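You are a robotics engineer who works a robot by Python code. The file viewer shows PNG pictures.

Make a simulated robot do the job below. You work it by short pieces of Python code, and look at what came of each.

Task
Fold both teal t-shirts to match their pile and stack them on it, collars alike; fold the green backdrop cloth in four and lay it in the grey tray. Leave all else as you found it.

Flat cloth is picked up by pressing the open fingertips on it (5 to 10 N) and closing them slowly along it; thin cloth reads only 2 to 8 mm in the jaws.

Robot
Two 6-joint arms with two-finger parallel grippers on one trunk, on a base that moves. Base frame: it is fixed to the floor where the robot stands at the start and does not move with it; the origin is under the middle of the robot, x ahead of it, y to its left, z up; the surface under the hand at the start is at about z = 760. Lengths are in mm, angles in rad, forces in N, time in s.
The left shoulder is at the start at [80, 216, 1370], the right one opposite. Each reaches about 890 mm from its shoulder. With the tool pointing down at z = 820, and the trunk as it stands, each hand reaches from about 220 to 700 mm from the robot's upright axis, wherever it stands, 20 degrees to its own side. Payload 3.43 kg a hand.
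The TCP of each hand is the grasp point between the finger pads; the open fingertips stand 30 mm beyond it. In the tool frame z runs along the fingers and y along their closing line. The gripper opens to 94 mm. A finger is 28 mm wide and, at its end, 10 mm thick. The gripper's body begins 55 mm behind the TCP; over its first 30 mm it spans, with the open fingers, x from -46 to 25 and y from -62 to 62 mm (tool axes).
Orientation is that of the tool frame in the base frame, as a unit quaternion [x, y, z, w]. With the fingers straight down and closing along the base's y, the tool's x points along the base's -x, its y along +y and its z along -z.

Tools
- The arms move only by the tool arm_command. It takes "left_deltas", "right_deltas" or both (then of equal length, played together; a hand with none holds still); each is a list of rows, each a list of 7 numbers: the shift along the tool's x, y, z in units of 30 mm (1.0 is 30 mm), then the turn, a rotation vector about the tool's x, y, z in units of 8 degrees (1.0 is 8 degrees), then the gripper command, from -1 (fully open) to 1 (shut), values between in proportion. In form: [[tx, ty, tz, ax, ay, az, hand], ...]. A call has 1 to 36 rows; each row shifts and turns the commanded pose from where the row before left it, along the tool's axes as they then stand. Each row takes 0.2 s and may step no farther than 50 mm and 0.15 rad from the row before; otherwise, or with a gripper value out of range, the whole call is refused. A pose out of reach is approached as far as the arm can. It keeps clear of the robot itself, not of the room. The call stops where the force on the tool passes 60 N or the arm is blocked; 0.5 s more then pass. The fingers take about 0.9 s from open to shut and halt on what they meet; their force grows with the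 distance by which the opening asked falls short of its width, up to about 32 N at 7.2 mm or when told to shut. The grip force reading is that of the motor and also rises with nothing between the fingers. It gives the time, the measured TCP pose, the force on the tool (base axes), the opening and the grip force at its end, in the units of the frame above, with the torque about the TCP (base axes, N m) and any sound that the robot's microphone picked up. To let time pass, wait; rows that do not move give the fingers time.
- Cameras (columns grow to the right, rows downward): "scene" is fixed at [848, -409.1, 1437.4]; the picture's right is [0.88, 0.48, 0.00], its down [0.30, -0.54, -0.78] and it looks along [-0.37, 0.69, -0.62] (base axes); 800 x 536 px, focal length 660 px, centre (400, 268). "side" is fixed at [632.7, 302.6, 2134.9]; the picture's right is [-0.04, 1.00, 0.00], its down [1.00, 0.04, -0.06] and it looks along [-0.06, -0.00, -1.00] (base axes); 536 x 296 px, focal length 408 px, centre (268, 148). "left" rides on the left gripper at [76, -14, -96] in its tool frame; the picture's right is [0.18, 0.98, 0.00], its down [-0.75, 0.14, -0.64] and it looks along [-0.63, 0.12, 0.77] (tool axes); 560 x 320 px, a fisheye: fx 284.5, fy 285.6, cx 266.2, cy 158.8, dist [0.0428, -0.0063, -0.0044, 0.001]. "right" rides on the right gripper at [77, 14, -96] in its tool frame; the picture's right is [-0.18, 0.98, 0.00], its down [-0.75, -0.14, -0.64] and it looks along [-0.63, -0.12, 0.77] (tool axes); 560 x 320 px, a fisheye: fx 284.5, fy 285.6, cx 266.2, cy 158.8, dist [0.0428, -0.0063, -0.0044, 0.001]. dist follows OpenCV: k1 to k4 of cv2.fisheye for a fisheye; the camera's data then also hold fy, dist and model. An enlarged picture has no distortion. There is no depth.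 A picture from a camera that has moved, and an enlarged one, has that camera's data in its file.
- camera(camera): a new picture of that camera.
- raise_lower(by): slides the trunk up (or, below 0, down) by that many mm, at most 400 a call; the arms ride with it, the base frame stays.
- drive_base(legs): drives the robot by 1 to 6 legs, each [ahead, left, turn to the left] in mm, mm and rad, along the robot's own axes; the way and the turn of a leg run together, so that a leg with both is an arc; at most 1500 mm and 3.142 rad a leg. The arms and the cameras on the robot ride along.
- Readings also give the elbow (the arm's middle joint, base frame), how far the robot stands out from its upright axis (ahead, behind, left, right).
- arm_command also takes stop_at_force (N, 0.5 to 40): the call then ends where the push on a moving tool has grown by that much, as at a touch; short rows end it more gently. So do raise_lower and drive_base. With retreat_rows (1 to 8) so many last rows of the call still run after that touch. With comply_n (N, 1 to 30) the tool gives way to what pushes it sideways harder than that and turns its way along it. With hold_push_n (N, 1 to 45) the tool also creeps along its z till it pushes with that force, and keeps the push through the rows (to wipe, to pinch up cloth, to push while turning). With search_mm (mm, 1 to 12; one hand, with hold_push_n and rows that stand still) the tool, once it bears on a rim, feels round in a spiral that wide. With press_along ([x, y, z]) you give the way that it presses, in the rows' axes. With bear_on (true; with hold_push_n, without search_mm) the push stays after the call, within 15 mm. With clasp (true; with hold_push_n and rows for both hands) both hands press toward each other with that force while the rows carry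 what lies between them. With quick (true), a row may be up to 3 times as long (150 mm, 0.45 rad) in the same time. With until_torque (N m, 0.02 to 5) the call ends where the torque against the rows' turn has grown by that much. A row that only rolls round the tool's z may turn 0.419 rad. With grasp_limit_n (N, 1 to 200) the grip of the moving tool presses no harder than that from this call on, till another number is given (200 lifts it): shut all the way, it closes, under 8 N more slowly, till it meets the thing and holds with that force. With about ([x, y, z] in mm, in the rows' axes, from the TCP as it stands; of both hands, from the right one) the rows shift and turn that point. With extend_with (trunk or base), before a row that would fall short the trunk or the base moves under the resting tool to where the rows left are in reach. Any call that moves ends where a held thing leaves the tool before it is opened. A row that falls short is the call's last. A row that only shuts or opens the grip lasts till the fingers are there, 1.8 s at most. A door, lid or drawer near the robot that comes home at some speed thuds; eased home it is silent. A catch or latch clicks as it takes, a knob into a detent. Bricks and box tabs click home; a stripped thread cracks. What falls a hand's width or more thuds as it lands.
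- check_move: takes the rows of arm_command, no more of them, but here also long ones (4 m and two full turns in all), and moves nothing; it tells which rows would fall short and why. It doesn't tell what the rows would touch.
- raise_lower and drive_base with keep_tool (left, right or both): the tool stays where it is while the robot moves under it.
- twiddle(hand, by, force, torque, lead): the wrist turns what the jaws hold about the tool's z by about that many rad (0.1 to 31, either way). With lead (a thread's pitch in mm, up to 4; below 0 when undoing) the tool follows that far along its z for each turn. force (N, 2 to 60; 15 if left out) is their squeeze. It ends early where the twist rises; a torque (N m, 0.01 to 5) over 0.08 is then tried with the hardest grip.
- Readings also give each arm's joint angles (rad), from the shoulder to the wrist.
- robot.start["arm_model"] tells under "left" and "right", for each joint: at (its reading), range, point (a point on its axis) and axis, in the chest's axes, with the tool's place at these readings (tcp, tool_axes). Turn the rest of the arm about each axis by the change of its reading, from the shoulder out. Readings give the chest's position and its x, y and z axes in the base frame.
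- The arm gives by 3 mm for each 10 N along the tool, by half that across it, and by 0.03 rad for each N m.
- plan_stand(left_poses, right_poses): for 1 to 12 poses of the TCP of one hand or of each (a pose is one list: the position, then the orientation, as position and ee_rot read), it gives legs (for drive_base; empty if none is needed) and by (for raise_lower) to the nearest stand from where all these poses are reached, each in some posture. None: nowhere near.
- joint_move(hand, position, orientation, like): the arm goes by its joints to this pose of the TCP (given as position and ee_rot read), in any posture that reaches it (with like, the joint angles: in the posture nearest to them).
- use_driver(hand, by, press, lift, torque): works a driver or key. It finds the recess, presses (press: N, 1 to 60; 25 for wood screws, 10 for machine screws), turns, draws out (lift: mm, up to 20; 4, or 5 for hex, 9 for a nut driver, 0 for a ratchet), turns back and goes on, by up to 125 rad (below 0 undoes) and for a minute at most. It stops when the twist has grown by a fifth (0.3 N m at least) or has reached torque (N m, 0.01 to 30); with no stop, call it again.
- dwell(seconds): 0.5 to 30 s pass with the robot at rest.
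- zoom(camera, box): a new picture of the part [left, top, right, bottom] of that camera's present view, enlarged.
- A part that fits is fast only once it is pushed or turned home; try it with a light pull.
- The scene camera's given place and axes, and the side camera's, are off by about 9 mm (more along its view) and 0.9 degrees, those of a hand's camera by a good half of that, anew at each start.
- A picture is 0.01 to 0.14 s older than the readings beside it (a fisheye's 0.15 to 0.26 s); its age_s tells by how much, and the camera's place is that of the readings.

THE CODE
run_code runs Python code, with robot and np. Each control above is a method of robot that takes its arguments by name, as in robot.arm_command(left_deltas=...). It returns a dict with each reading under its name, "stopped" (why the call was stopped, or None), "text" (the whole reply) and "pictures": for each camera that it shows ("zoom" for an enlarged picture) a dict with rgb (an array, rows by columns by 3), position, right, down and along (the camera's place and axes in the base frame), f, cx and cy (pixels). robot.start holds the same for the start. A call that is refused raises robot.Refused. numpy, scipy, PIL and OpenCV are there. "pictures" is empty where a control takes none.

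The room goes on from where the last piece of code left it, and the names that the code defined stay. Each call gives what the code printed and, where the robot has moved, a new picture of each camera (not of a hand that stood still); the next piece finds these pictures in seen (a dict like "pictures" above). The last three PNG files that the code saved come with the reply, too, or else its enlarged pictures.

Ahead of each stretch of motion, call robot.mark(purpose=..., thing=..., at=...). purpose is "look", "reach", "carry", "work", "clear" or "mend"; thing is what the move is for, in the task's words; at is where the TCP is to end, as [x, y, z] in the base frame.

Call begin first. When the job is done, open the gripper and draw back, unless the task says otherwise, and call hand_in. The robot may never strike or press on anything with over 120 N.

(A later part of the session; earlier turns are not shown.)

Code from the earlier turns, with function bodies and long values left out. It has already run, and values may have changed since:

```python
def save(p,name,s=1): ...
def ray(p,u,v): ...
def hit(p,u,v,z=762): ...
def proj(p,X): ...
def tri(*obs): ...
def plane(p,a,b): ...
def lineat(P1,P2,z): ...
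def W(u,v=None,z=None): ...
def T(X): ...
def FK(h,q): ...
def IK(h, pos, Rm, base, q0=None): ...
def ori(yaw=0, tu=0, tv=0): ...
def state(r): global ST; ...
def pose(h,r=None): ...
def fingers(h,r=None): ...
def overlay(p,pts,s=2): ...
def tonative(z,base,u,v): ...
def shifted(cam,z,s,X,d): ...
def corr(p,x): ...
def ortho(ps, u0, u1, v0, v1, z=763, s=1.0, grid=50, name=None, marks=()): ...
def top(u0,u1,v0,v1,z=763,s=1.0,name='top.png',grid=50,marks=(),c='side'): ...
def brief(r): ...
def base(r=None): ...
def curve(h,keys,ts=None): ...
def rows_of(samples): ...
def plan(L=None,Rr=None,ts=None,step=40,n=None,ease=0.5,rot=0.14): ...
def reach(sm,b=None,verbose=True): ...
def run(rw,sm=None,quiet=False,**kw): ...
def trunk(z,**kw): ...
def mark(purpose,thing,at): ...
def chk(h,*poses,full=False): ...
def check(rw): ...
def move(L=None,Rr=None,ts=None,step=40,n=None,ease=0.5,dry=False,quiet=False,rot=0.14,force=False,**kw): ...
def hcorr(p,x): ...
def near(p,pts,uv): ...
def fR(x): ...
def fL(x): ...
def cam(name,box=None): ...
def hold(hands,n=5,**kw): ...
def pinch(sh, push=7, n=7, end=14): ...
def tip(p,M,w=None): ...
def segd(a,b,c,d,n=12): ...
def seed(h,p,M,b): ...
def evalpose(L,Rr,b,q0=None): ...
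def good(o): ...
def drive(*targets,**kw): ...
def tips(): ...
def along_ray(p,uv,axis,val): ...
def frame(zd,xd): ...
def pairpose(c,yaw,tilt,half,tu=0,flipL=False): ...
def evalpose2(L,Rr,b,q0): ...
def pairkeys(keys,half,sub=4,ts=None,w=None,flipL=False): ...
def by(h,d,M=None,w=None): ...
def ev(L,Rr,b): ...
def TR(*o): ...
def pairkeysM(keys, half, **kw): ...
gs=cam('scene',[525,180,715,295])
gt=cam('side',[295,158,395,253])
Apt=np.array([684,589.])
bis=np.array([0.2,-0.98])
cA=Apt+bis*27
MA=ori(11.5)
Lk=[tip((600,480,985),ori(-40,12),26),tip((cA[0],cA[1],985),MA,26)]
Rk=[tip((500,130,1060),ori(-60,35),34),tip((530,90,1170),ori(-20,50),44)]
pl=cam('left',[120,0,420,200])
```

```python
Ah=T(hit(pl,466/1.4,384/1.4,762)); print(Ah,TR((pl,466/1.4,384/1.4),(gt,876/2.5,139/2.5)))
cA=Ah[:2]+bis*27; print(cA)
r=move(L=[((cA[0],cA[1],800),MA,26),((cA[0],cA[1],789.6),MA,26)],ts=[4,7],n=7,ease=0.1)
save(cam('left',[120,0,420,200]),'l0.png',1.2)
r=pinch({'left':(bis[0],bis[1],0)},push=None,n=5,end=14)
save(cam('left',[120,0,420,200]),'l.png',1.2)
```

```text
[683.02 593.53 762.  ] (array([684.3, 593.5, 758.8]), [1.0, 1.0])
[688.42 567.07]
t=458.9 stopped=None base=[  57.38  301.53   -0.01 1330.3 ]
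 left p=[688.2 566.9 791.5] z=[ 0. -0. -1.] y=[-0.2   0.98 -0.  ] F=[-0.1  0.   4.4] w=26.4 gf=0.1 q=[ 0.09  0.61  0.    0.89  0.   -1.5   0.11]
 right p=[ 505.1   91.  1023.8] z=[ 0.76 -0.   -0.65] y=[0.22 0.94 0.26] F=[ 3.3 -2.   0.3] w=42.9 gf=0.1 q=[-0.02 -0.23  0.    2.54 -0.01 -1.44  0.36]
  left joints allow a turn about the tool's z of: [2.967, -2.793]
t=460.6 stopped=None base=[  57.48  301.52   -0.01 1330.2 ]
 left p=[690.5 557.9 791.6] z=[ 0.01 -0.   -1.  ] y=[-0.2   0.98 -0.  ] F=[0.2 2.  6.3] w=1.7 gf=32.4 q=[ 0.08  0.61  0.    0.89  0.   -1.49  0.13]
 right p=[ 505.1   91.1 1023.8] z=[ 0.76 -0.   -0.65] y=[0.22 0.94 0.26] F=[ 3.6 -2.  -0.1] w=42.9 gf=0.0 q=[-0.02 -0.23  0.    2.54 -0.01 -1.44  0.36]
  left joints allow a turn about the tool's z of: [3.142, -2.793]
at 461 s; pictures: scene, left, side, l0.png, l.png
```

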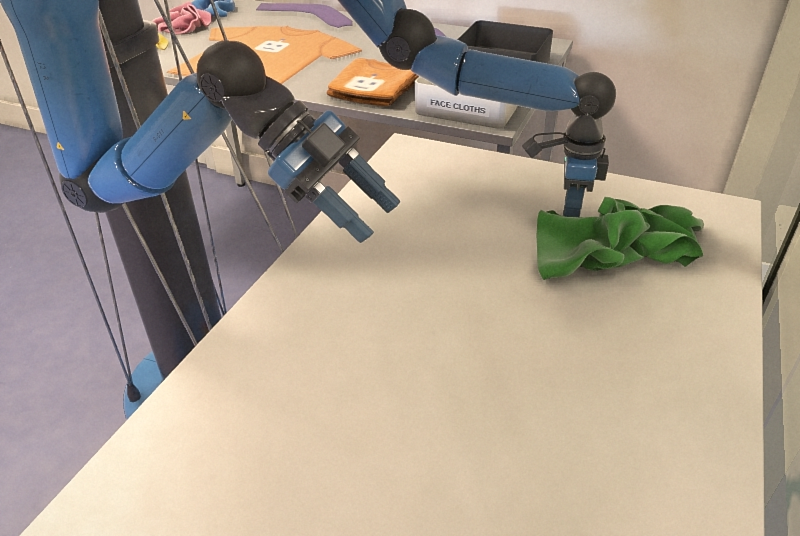

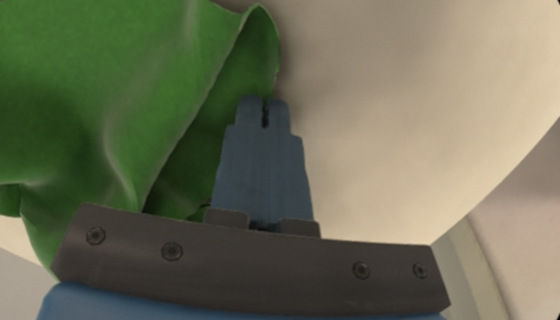

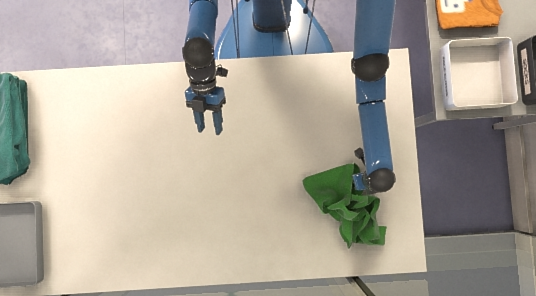

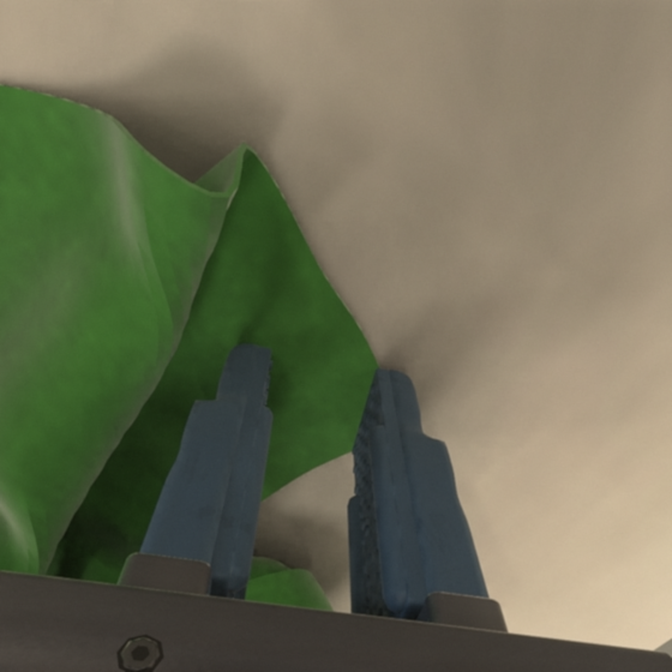

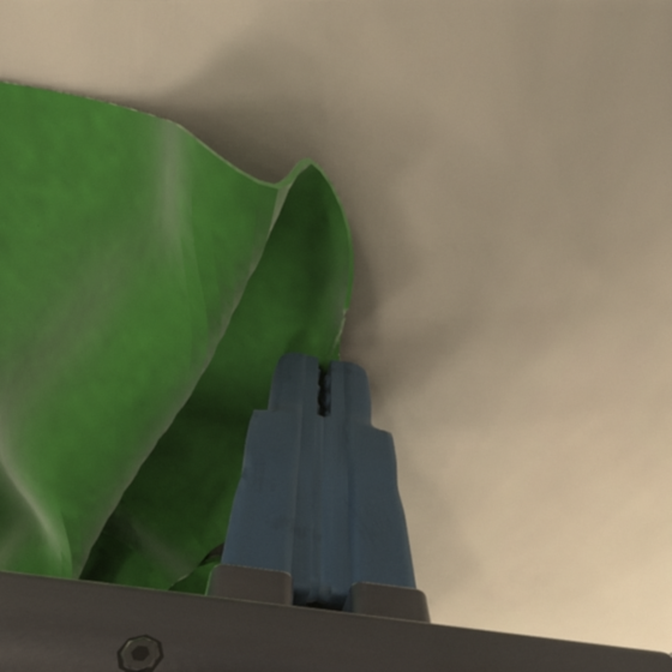

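```python
mark('work','green backdrop cloth: lift it by the corner',(620,330,1480))
r=move(L=[tip((688,558,795),ori(11.5,2))],n=3,ease=0.3)
save(cam('left',[170,20,370,180]),'l.png',1.2)
save(cam('scene',[525,160,665,260]),'b.png',1.2)
```

```text
t=461.7 stopped=None base=[  57.38  301.53   -0.01 1330.1 ]
 left p=[686.1 557.5 821.8] z=[ 0.03 -0.   -1.  ] y=[-0.21  0.98 -0.01] F=[-1.  -0.7 -1.9] w=1.7 gf=32.4 q=[ 0.08  0.56  0.    1.08  0.   -1.61  0.14]
 right p=[ 506.3   91.3 1023.4] z=[ 0.76 -0.   -0.65] y=[0.22 0.94 0.26] F=[ 3.4 -3.2 -0.6] w=42.9 gf=0.1 q=[-0.02 -0.23  0.    2.54 -0.01 -1.44  0.36]
  left joints allow a turn about the tool's z of: [3.142, -2.793]
at 462 s; pictures: scene, left, side, l.png, b.png
```

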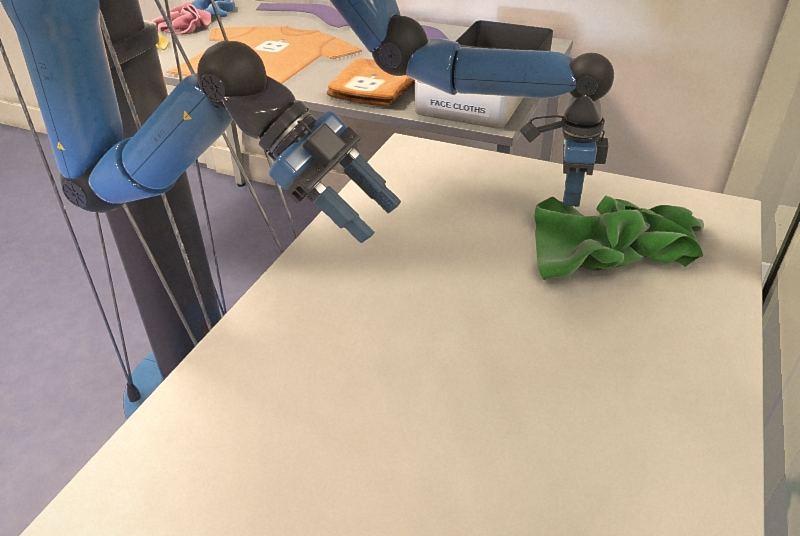

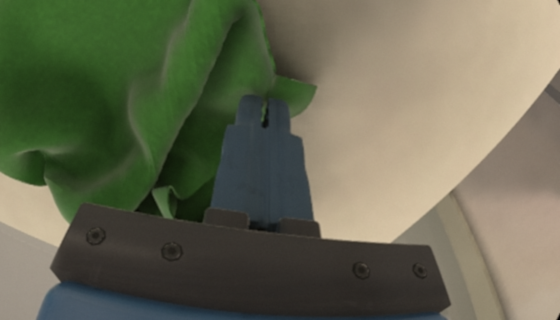

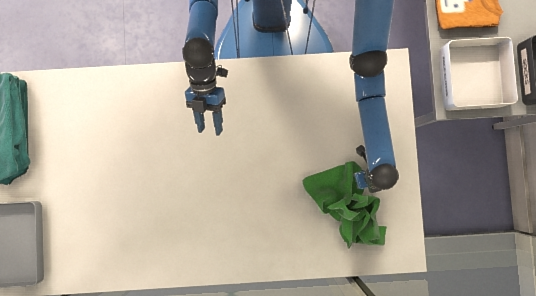

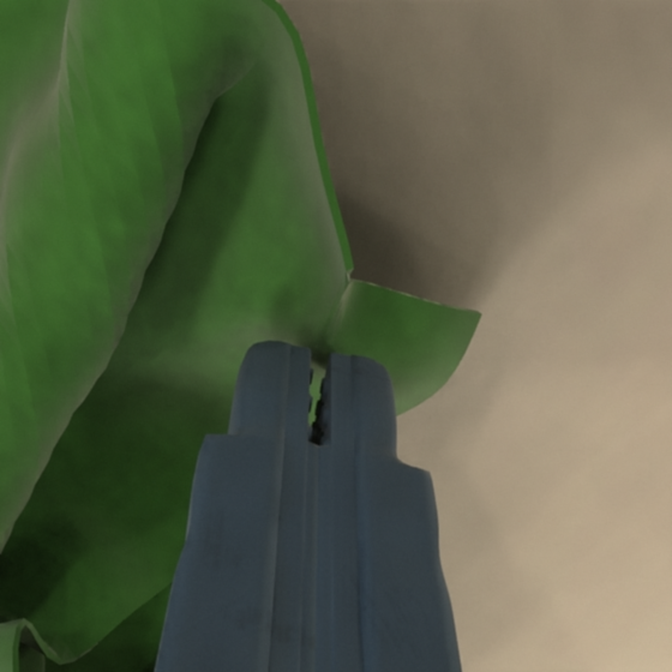

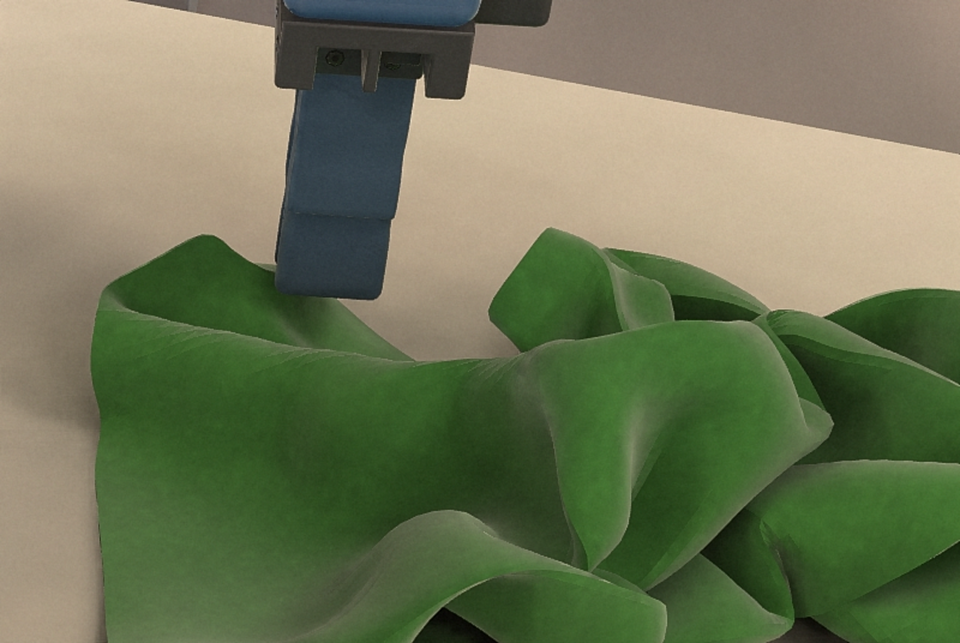

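```python
Lk=[tip((685,545,880),ori(0,8)),tip((675,490,1060),ori(-35,35)),tip((655,410,1260),ori(-70,62)),tip((640,340,1440),ori(-90,82))]
r=move(L=Lk,ts=[1,2.5,4,5.5],step=36,ease=0.6)
save(cam('scene',[330,0,730,330]),'b.png',1.5)
```

```text
t=468.0 stopped=None base=[  57.38  301.53   -0.01 1330.1 ]
 left p=[ 607.9  339.3 1444.3] z=[ 0.99 -0.01 -0.13] y=[0.13 0.   0.99] F=[-0.8 -0.2 -0.5] w=1.7 gf=31.4 q=[-0.58  0.96  0.    2.29 -0.59 -1.8  -1.63]
 right p=[ 506.    91.  1023.3] z=[ 0.76 -0.   -0.65] y=[0.22 0.94 0.26] F=[ 3.4 -3.2 -0.5] w=42.9 gf=0.0 q=[-0.02 -0.23  0.    2.54 -0.01 -1.44  0.36]
  left joints allow a turn about the tool's z of: [1.222, -4.538]
at 469 s; pictures: scene, left, side, b.png
```

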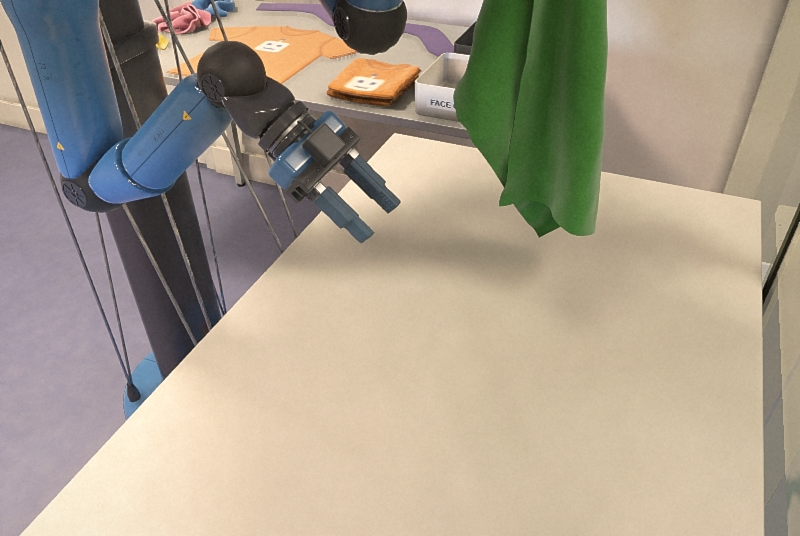

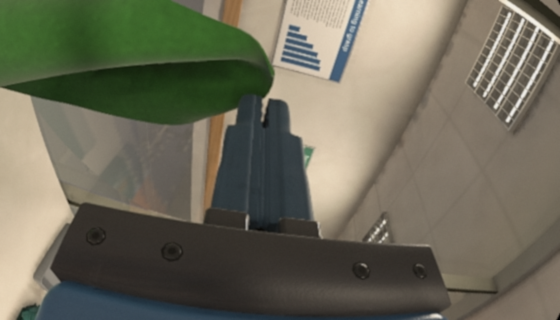

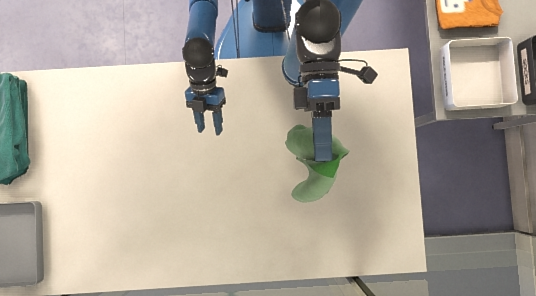

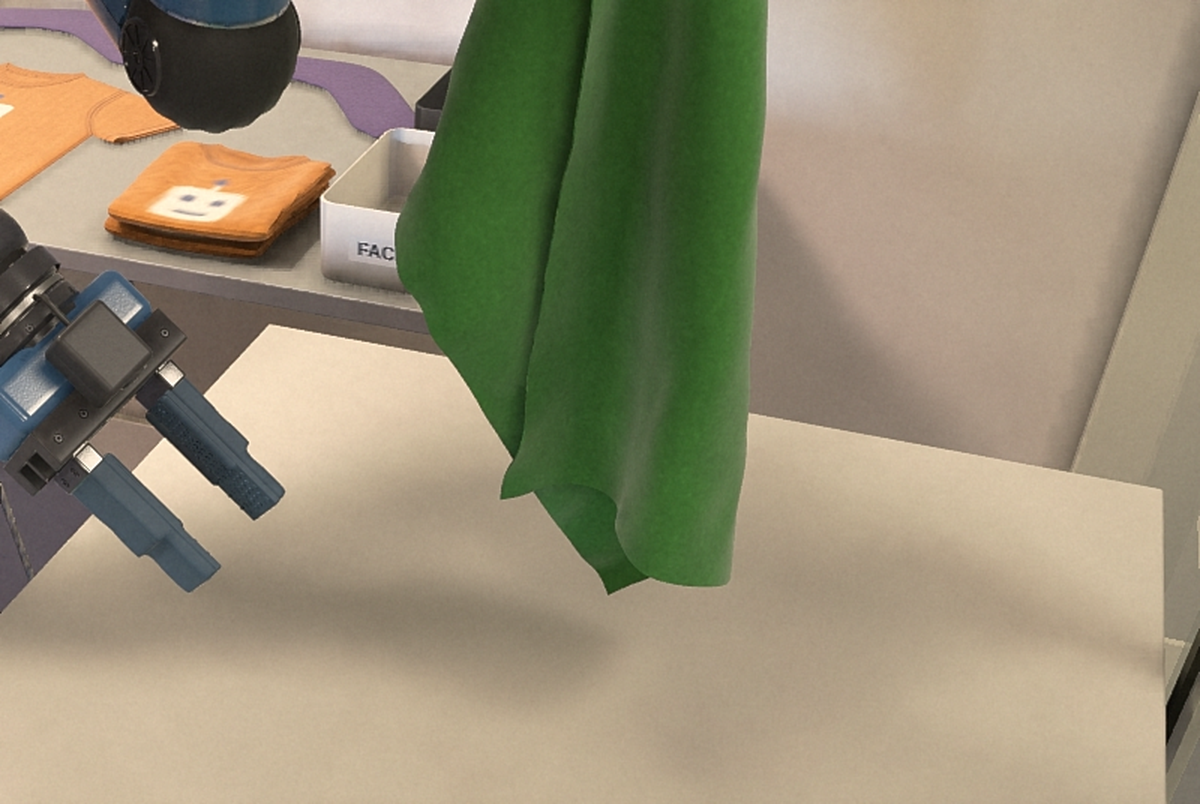

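```python
gs=cam('scene',[330,0,730,330])
gt=cam('side',[275,115,360,210]); save(gt,'a.png',2.5)
gl=cam('left',[0,0,300,220]); save(gl,'l.png',1.5)
for nm,q in dict(c=(500,497),low=(610,595),lobe=(715,587),lobe2=(400,270)).items():
    print(nm,[np.round(along_ray(gs,(q[0]/1.5,q[1]/1.5),1,vv)) for vv in (260,300,340,380,420)])
```

```text
c [array([612., 260., 948.]), array([602., 300., 922.]), array([592., 340., 896.]), array([582., 380., 869.]), array([571., 420., 843.])]
low [array([681., 260., 899.]), array([674., 300., 870.]), array([668., 340., 842.]), array([661., 380., 813.]), array([655., 420., 784.])]
lobe [array([737., 260., 921.]), array([733., 300., 893.]), array([730., 340., 865.]), array([726., 380., 837.]), array([723., 420., 809.])]
lobe2 [array([ 547.,  260., 1074.]), array([ 534.,  300., 1054.]), array([ 520.,  340., 1034.]), array([ 507.,  380., 1015.]), array([493., 420., 995.])]
at 472 s; pictures: a.png, l.png
```

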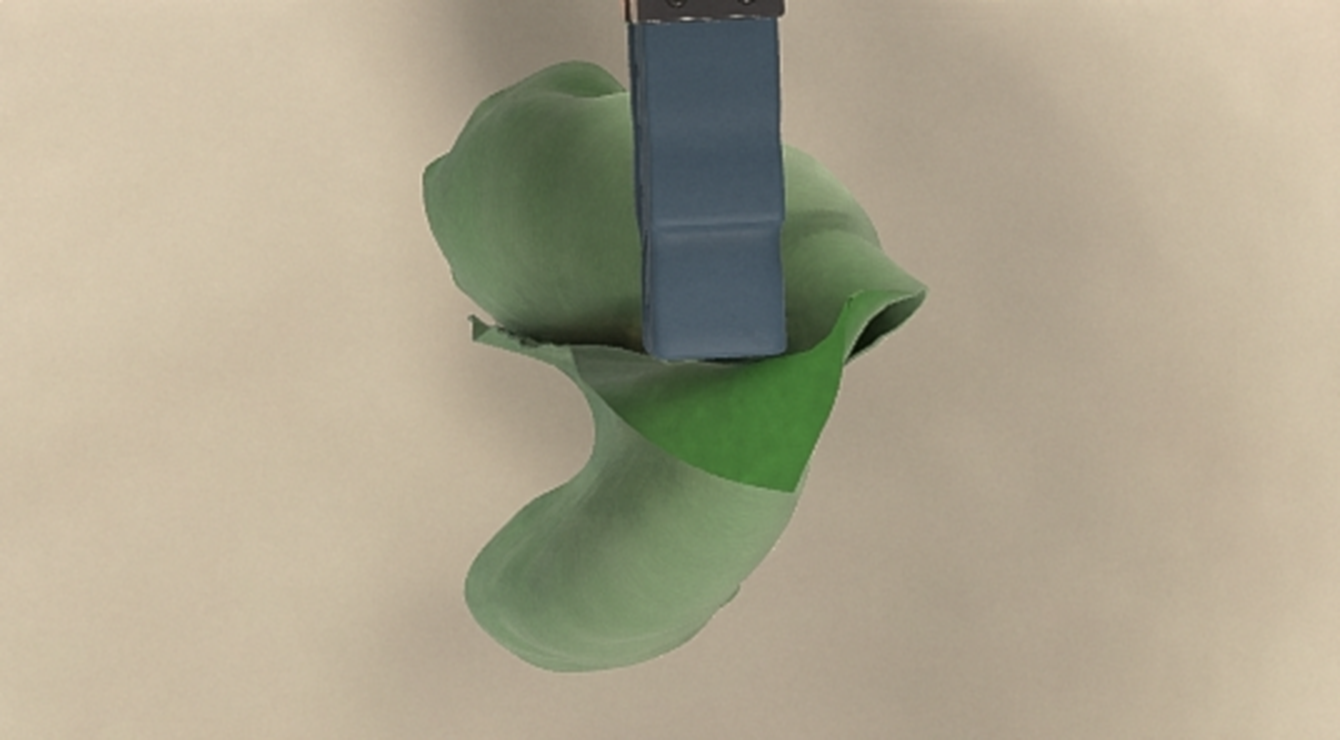

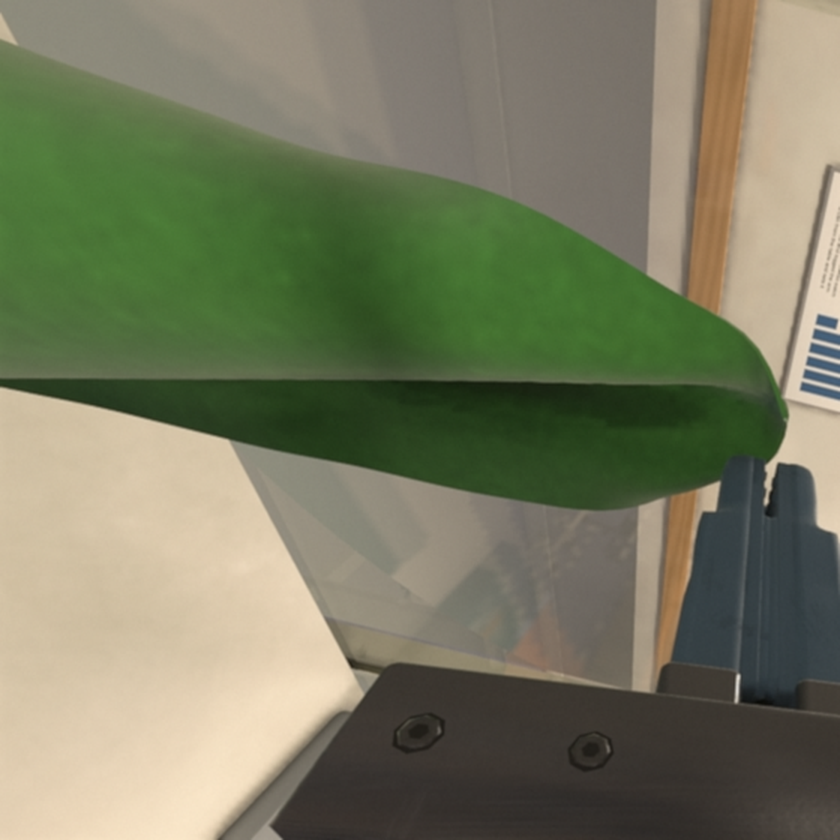

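```python
print(tips())
for q in ((472,318),(474,338)): print(TR((gs,500/1.5,497/1.5),(gt,q[0]/2.5,q[1]/2.5)))
print('lobe2',TR((gs,402/1.5,275/1.5),(gt,575/2.5,62/2.5)),TR((gs,440/1.5,345/1.5),(gt,424/2.5,172/2.5)))
print('low',TR((gs,610/1.5,595/1.5),(gt,738/2.5,595/2.5)))
g2=cam('scene',[440,60,620,250]); save(g2,'a.png',1.7)
```

```text
[array([ 637.65,  339.11, 1440.28]), array([ 528.96,   90.99, 1003.95])]
(array([602. , 319.1, 910. ]), [4.7, 4.7])
(array([606.1, 318.4, 911. ]), [8.5, 8.5])
lobe2 (array([ 520.1,  354. , 1024.7]), [3.2, 3.2]) (array([ 558.5,  300.2, 1012.9]), [0.8, 0.8])
low (array([690.5, 424.2, 789.1]), [35.9, 35.9])
at 472 s; pictures: a.png
```

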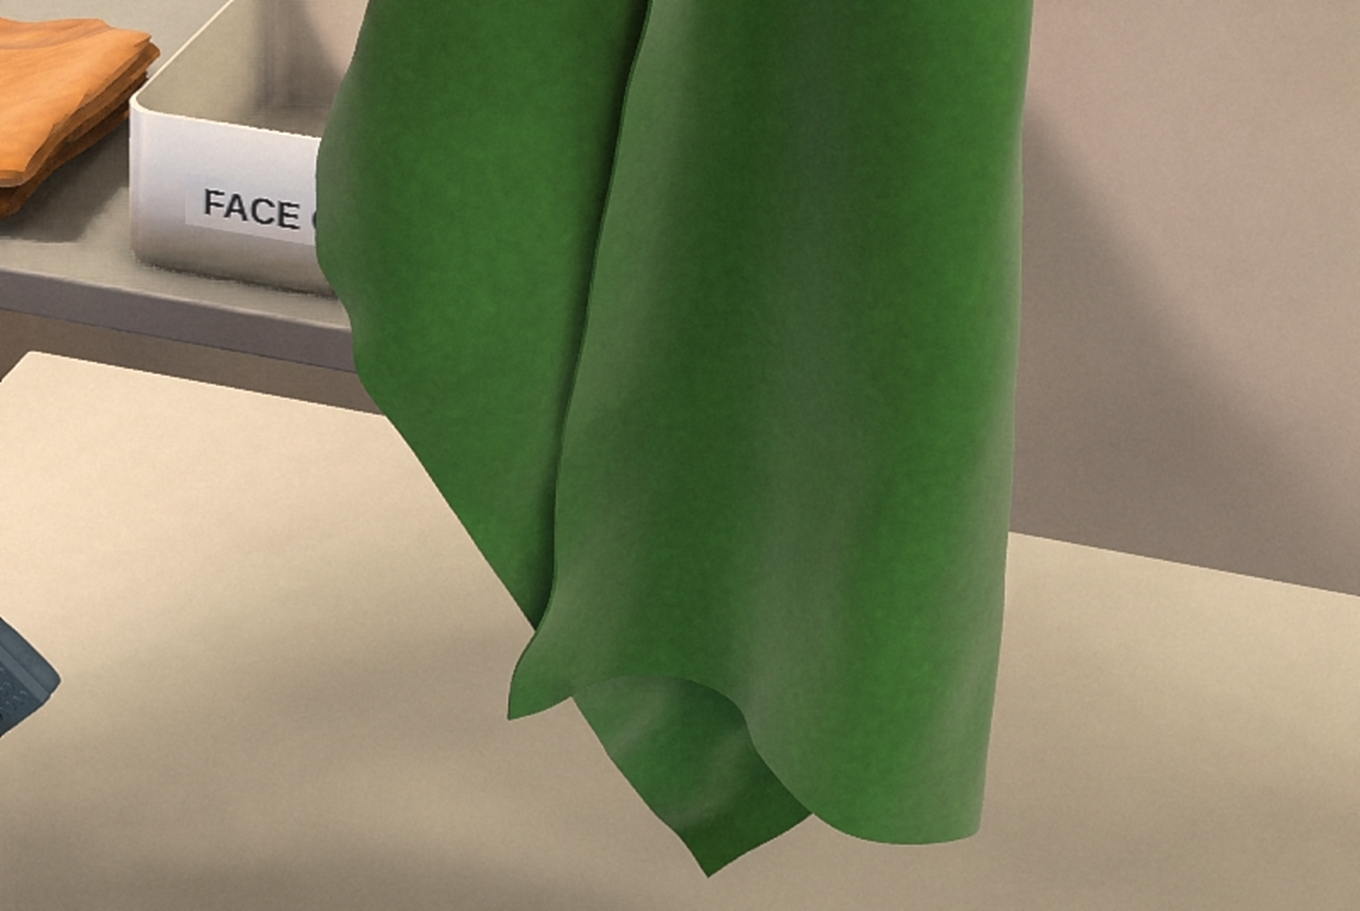

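```python
mark('reach','green backdrop cloth, the next corner',(598,305,938))
dG=np.array([0.12,0.93,-0.35]); dG/=np.linalg.norm(dG); Mg=frame(dG,(0,0,-1))
G=np.array([601,325,928.])
r=move(Rr=[tip((560,150,985),frame((0.55,0.55,-0.6),(0,-0.4,-0.9)),40),tip(G-95*dG,Mg,36)],ts=[1,2])
pr=cam('right',[100,0,440,220]); save(pr,'r.png',1.6)
gs=cam('scene',[440,60,620,250]); save(gs,'a.png',1.5)
```

```text
t=477.4 stopped=None base=[  57.48  301.52   -0.01 1330.1 ]
 left p=[ 608.6  339.5 1443.5] z=[ 0.99 -0.01 -0.13] y=[0.13 0.   0.99] F=[-1.7 -0.  -0.4] w=1.7 gf=32.4 q=[-0.58  0.96  0.    2.29 -0.59 -1.79 -1.63]
 right p=[586.1 209.4 972.2] z=[ 0.12  0.93 -0.35] y=[-0.99  0.13 -0.01] F=[-1.5 -3.3  4.2] w=37.0 gf=0.2 q=[ 0.16  0.22  0.    1.65  1.24 -1.7  -1.3 ]
  right joints allow a turn about the tool's z of: [4.189, -1.571]
at 477 s; pictures: scene, right, side, r.png, a.png
```

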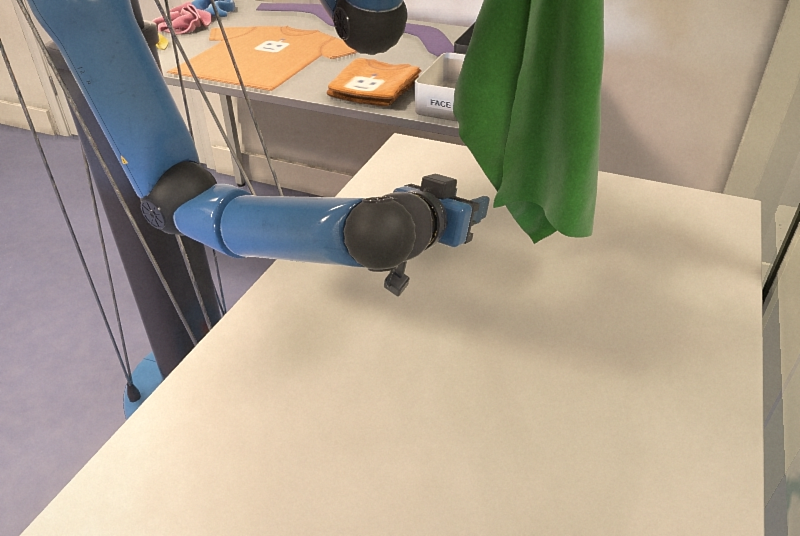

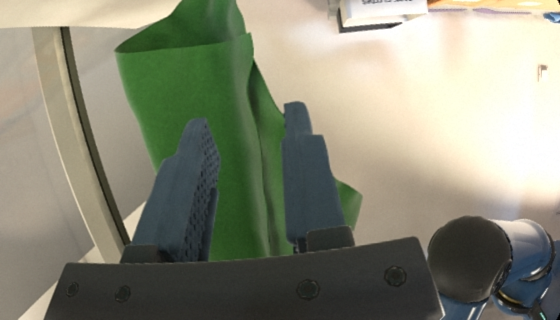

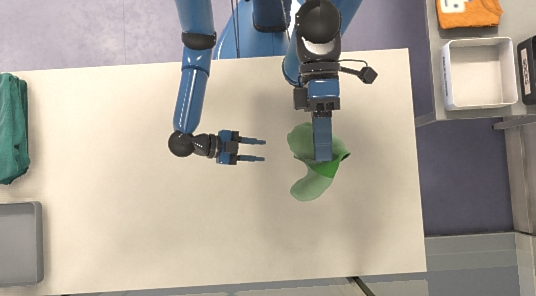

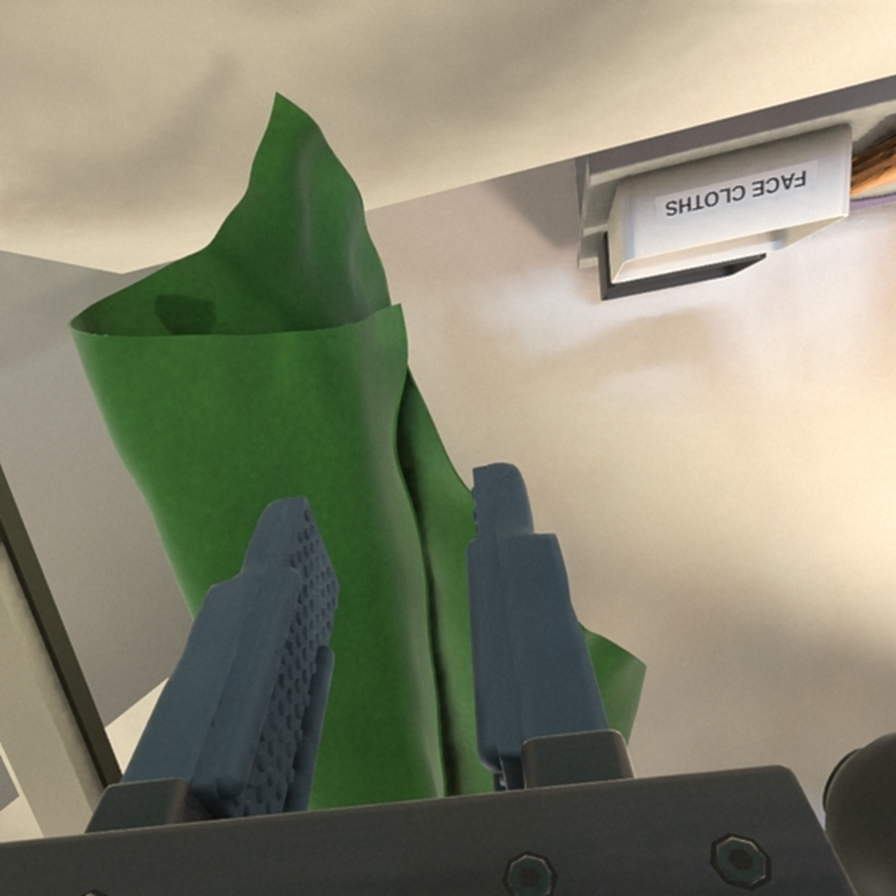

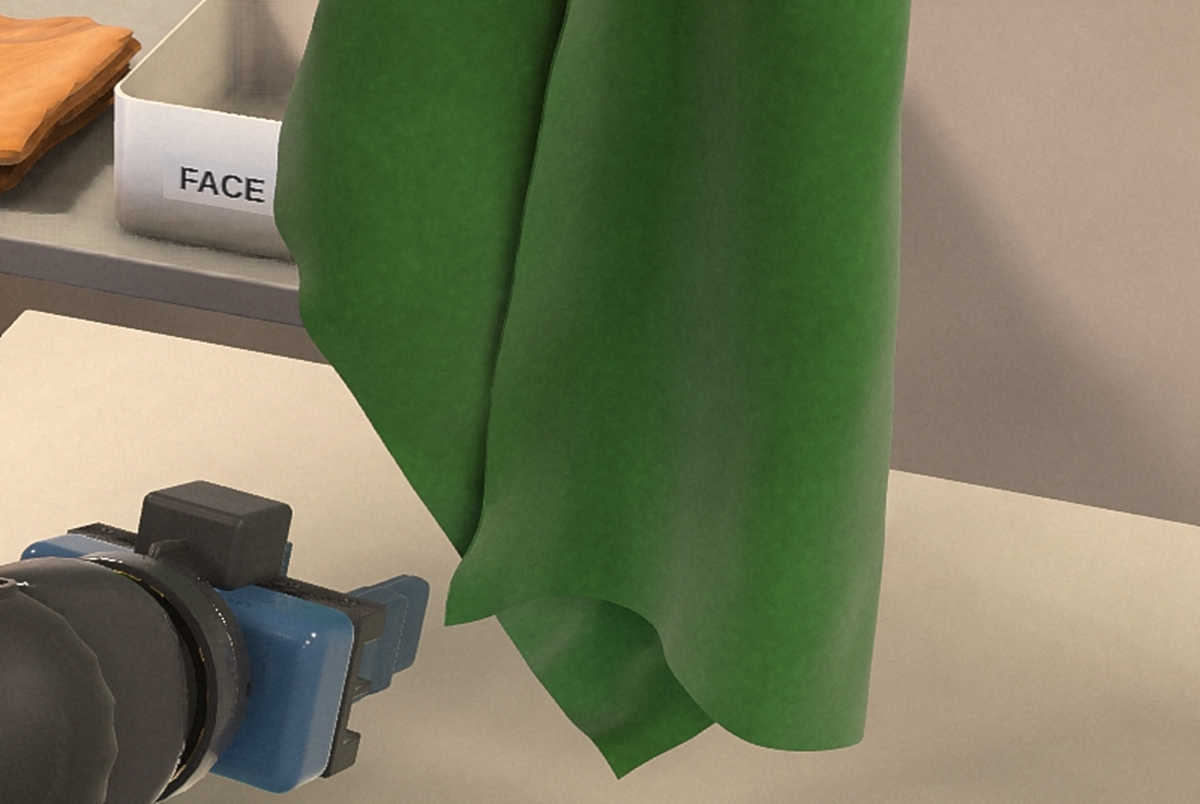

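```python
def poly(pts,n=30):
    pts=np.array(pts,float); return np.concatenate([np.linspace(pts[i],pts[i+1],n,endpoint=False) for i in range(len(pts)-1)]+[pts[-1:]])
def match(pa,ptsa,sa,pb,plb,sb):
    B=poly(plb)/sb
    for q in ptsa:
        best=min((tri((pa,q[0]/sa,q[1]/sa),(pb,*b)) for b in B),key=lambda t:t[1][0]+t[1][1]); print('  ',q,np.round(T(best[0])),best[1])
print('corner',TR((pr,401/1.6,304/1.6),(gs,445/1.5,625/1.5)),'low',TR((pr,277/1.6,93/1.6),(gs,618/1.5,779/1.5)))
print('long edge'); match(gs,[(450,585),(466,552),(481,520),(487,450),(500,340)],1.5,pr,[(401,304),(408,345),(408,370),(398,420),(399,460),(420,520),(432,650),(445,790)],1.6)
print('bottom edge'); match(gs,[(500,613),(545,599),(600,598),(655,628),(700,705)],1.5,pr,[(401,304),(372,314),(330,328),(240,334),(110,336),(72,325)],1.6)
print('other sheet'); match(gs,[(305,325),(400,463),(460,550),(500,618),(560,700)],1.5,pr,[(277,93),(315,125),(360,190),(390,300),(412,378),(472,492),(580,625),(646,667)],1.6)
```

```text
corner (array([601.7, 324.7, 902.2]), [1.6, 1.6]) low (array([657.4, 401.3, 800. ]), [2.3, 2.3])
long edge
   (450, 585) [602. 330. 914.] [0.0, 0.0]
   (466, 552) [605. 336. 925.] [0.0, 0.0]
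   (481, 520) [611. 330. 943.] [0.0, 0.0]
   (487, 450) [610. 329. 970.] [0.1, 0.1]
   (500, 340) [ 611.  328. 1012.] [0.1, 0.1]
bottom edge
   (500, 613) [619. 336. 904.] [0.1, 0.1]
   (545, 599) [631. 353. 902.] [0.1, 0.1]
   (600, 598) [649. 363. 901.] [0.1, 0.1]
   (655, 628) [671. 355. 898.] [0.1, 0.1]
   (700, 705) [695. 317. 896.] [0.2, 0.2]
other sheet
   (305, 325) [ 552.  303. 1018.] [0.2, 0.2]
   (400, 463) [585. 314. 967.] [0.1, 0.1]
   (460, 550) [603. 334. 926.] [0.0, 0.0]
   (500, 618) [614. 360. 885.] [0.2, 0.2]
   (560, 700) [633. 394. 833.] [0.0, 0.0]
at 477 s; pictures: none, as the robot has not moved
```

```python
Cn=np.array([601.7,324.7,902.2]); dh=np.array([0.68,0.73,0]); dh/=np.linalg.norm(dh); lf=np.array([-dh[1],dh[0],0])
dG=dh*np.cos(np.radians(8))+np.array([0,0,-np.sin(np.radians(8))]); Mg=frame(dG,(0,0,-1))
P0=Cn-16*dh-7*lf+np.array([0,0,9])
r=move(Rr=[tip(P0-35*dh+np.array([0,0,8]),Mg,28),tip(P0,Mg,28)],ts=[2.5,4],n=9)
pr=cam('right',[170,20,350,170]); save(pr,'r.png',1.6)
gs=cam('scene',[460,150,560,240]); save(gs,'a.png',1.5)
gt=cam('side',[265,125,325,175]); save(gt,'t.png',2)
```

```text
t=479.6 stopped=None base=[  57.38  301.53   -0.01 1330.1 ]
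 left p=[ 608.6  339.5 1443.6] z=[ 0.99 -0.01 -0.13] y=[0.13 0.   0.99] F=[-2.2 -0.9 -0.5] w=1.7 gf=31.3 q=[-0.58  0.96  0.    2.29 -0.59 -1.79 -1.63]
 right p=[575.3 286.8 914.5] z=[ 0.68  0.72 -0.14] y=[-0.73  0.68  0.  ] F=[ 1.2 -5.5  1.9] w=27.9 gf=0.1 q=[-0.17 -0.14  0.    1.76  1.28 -0.68 -1.31]
  right joints allow a turn about the tool's z of: [4.189, -1.571]
at 480 s; pictures: scene, right, side, r.png, a.png, t.png
```

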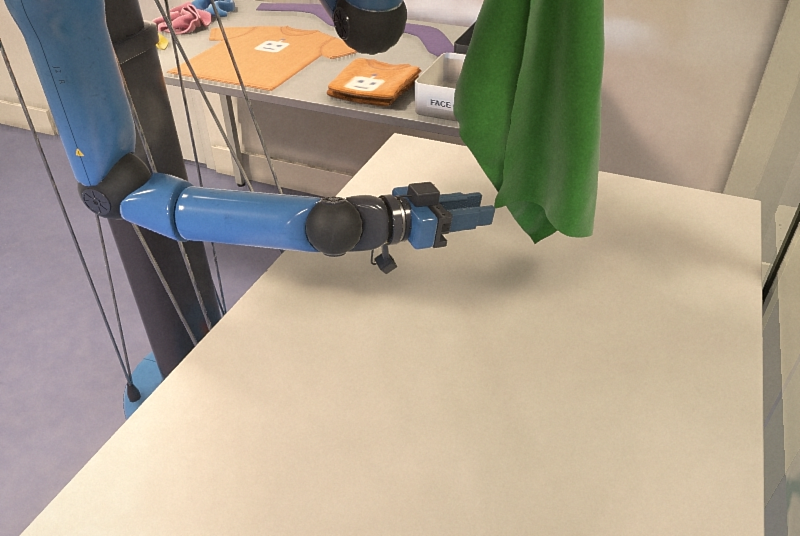

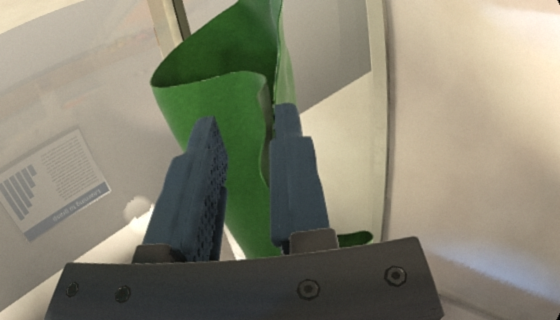

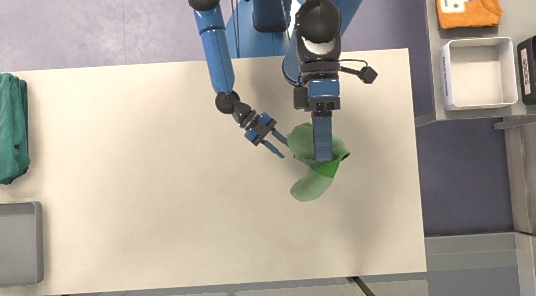

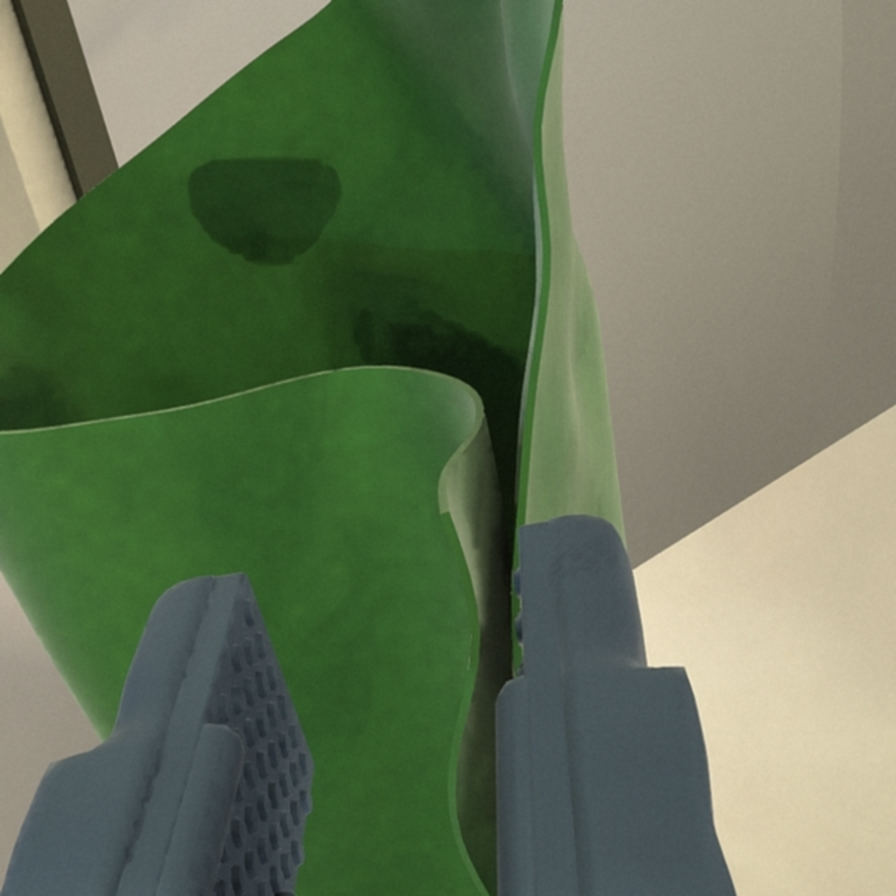

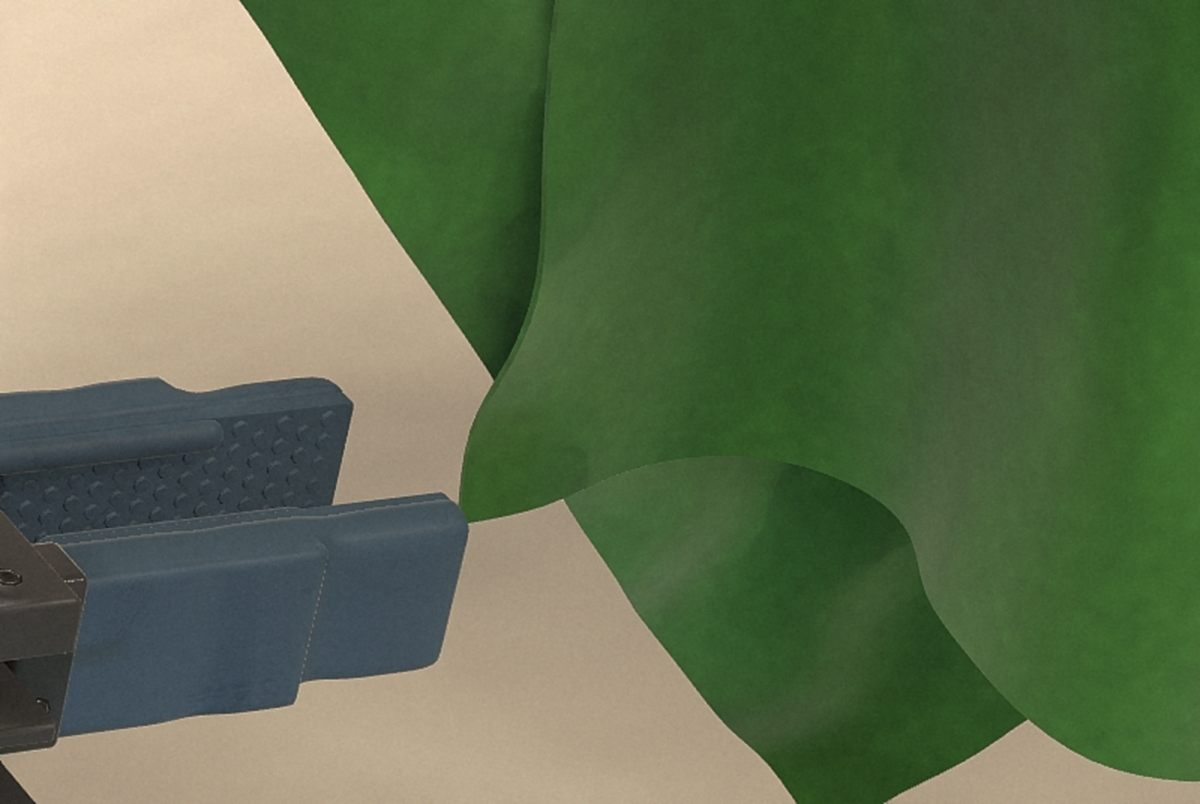

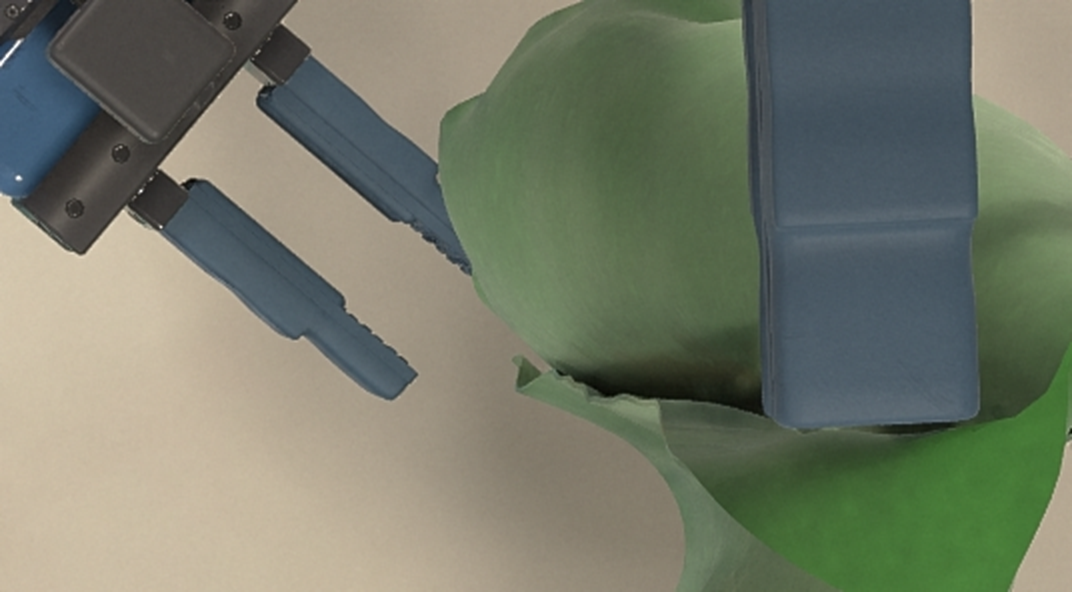

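```python
p,M=pose('right')
X,e=tri((pr,443/1.6,513/1.6),(gs,461/1.5,521/1.5)); print(T(X),e,'tool',np.round(M.T@(T(X)-p),1))
P1=P0+22*dh-5*lf+np.array([0,0,2]); P2=P0+41*dh-6.5*lf+np.array([0,0,5])
r=move(Rr=[tip(P0+8*dh-4*lf,Mg,28),tip(P1,Mg,28),tip(P2,Mg,28)],ts=[1.2,2.5,4],n=7,ease=0.2)
pr=cam('right',[170,20,350,170]); save(pr,'r.png',1.4)
gs=cam('scene',[460,150,560,240]); save(gs,'a.png',1.2)
```

```text
[604.33 324.36 900.98] [0.5, 0.5] tool [ 6.7  4.5 48.7]
t=481.5 stopped=None base=[  57.48  301.52   -0.01 1330.1 ]
 left p=[ 608.4  339.5 1443.6] z=[ 0.99 -0.01 -0.13] y=[0.13 0.   0.99] F=[-2.2 -0.7 -0.5] w=1.7 gf=31.6 q=[-0.58  0.96  0.    2.29 -0.59 -1.79 -1.63]
 right p=[608.4 312.4 921.1] z=[ 0.67  0.73 -0.14] y=[-0.74  0.68  0.  ] F=[ 4.2 -5.5  2.7] w=27.9 gf=0.1 q=[-0.22 -0.04  0.    1.67  1.24 -0.64 -1.26]
  right joints allow a turn about the tool's z of: [4.189, -1.745]
at 483 s; pictures: scene, right, side, r.png, a.png
```

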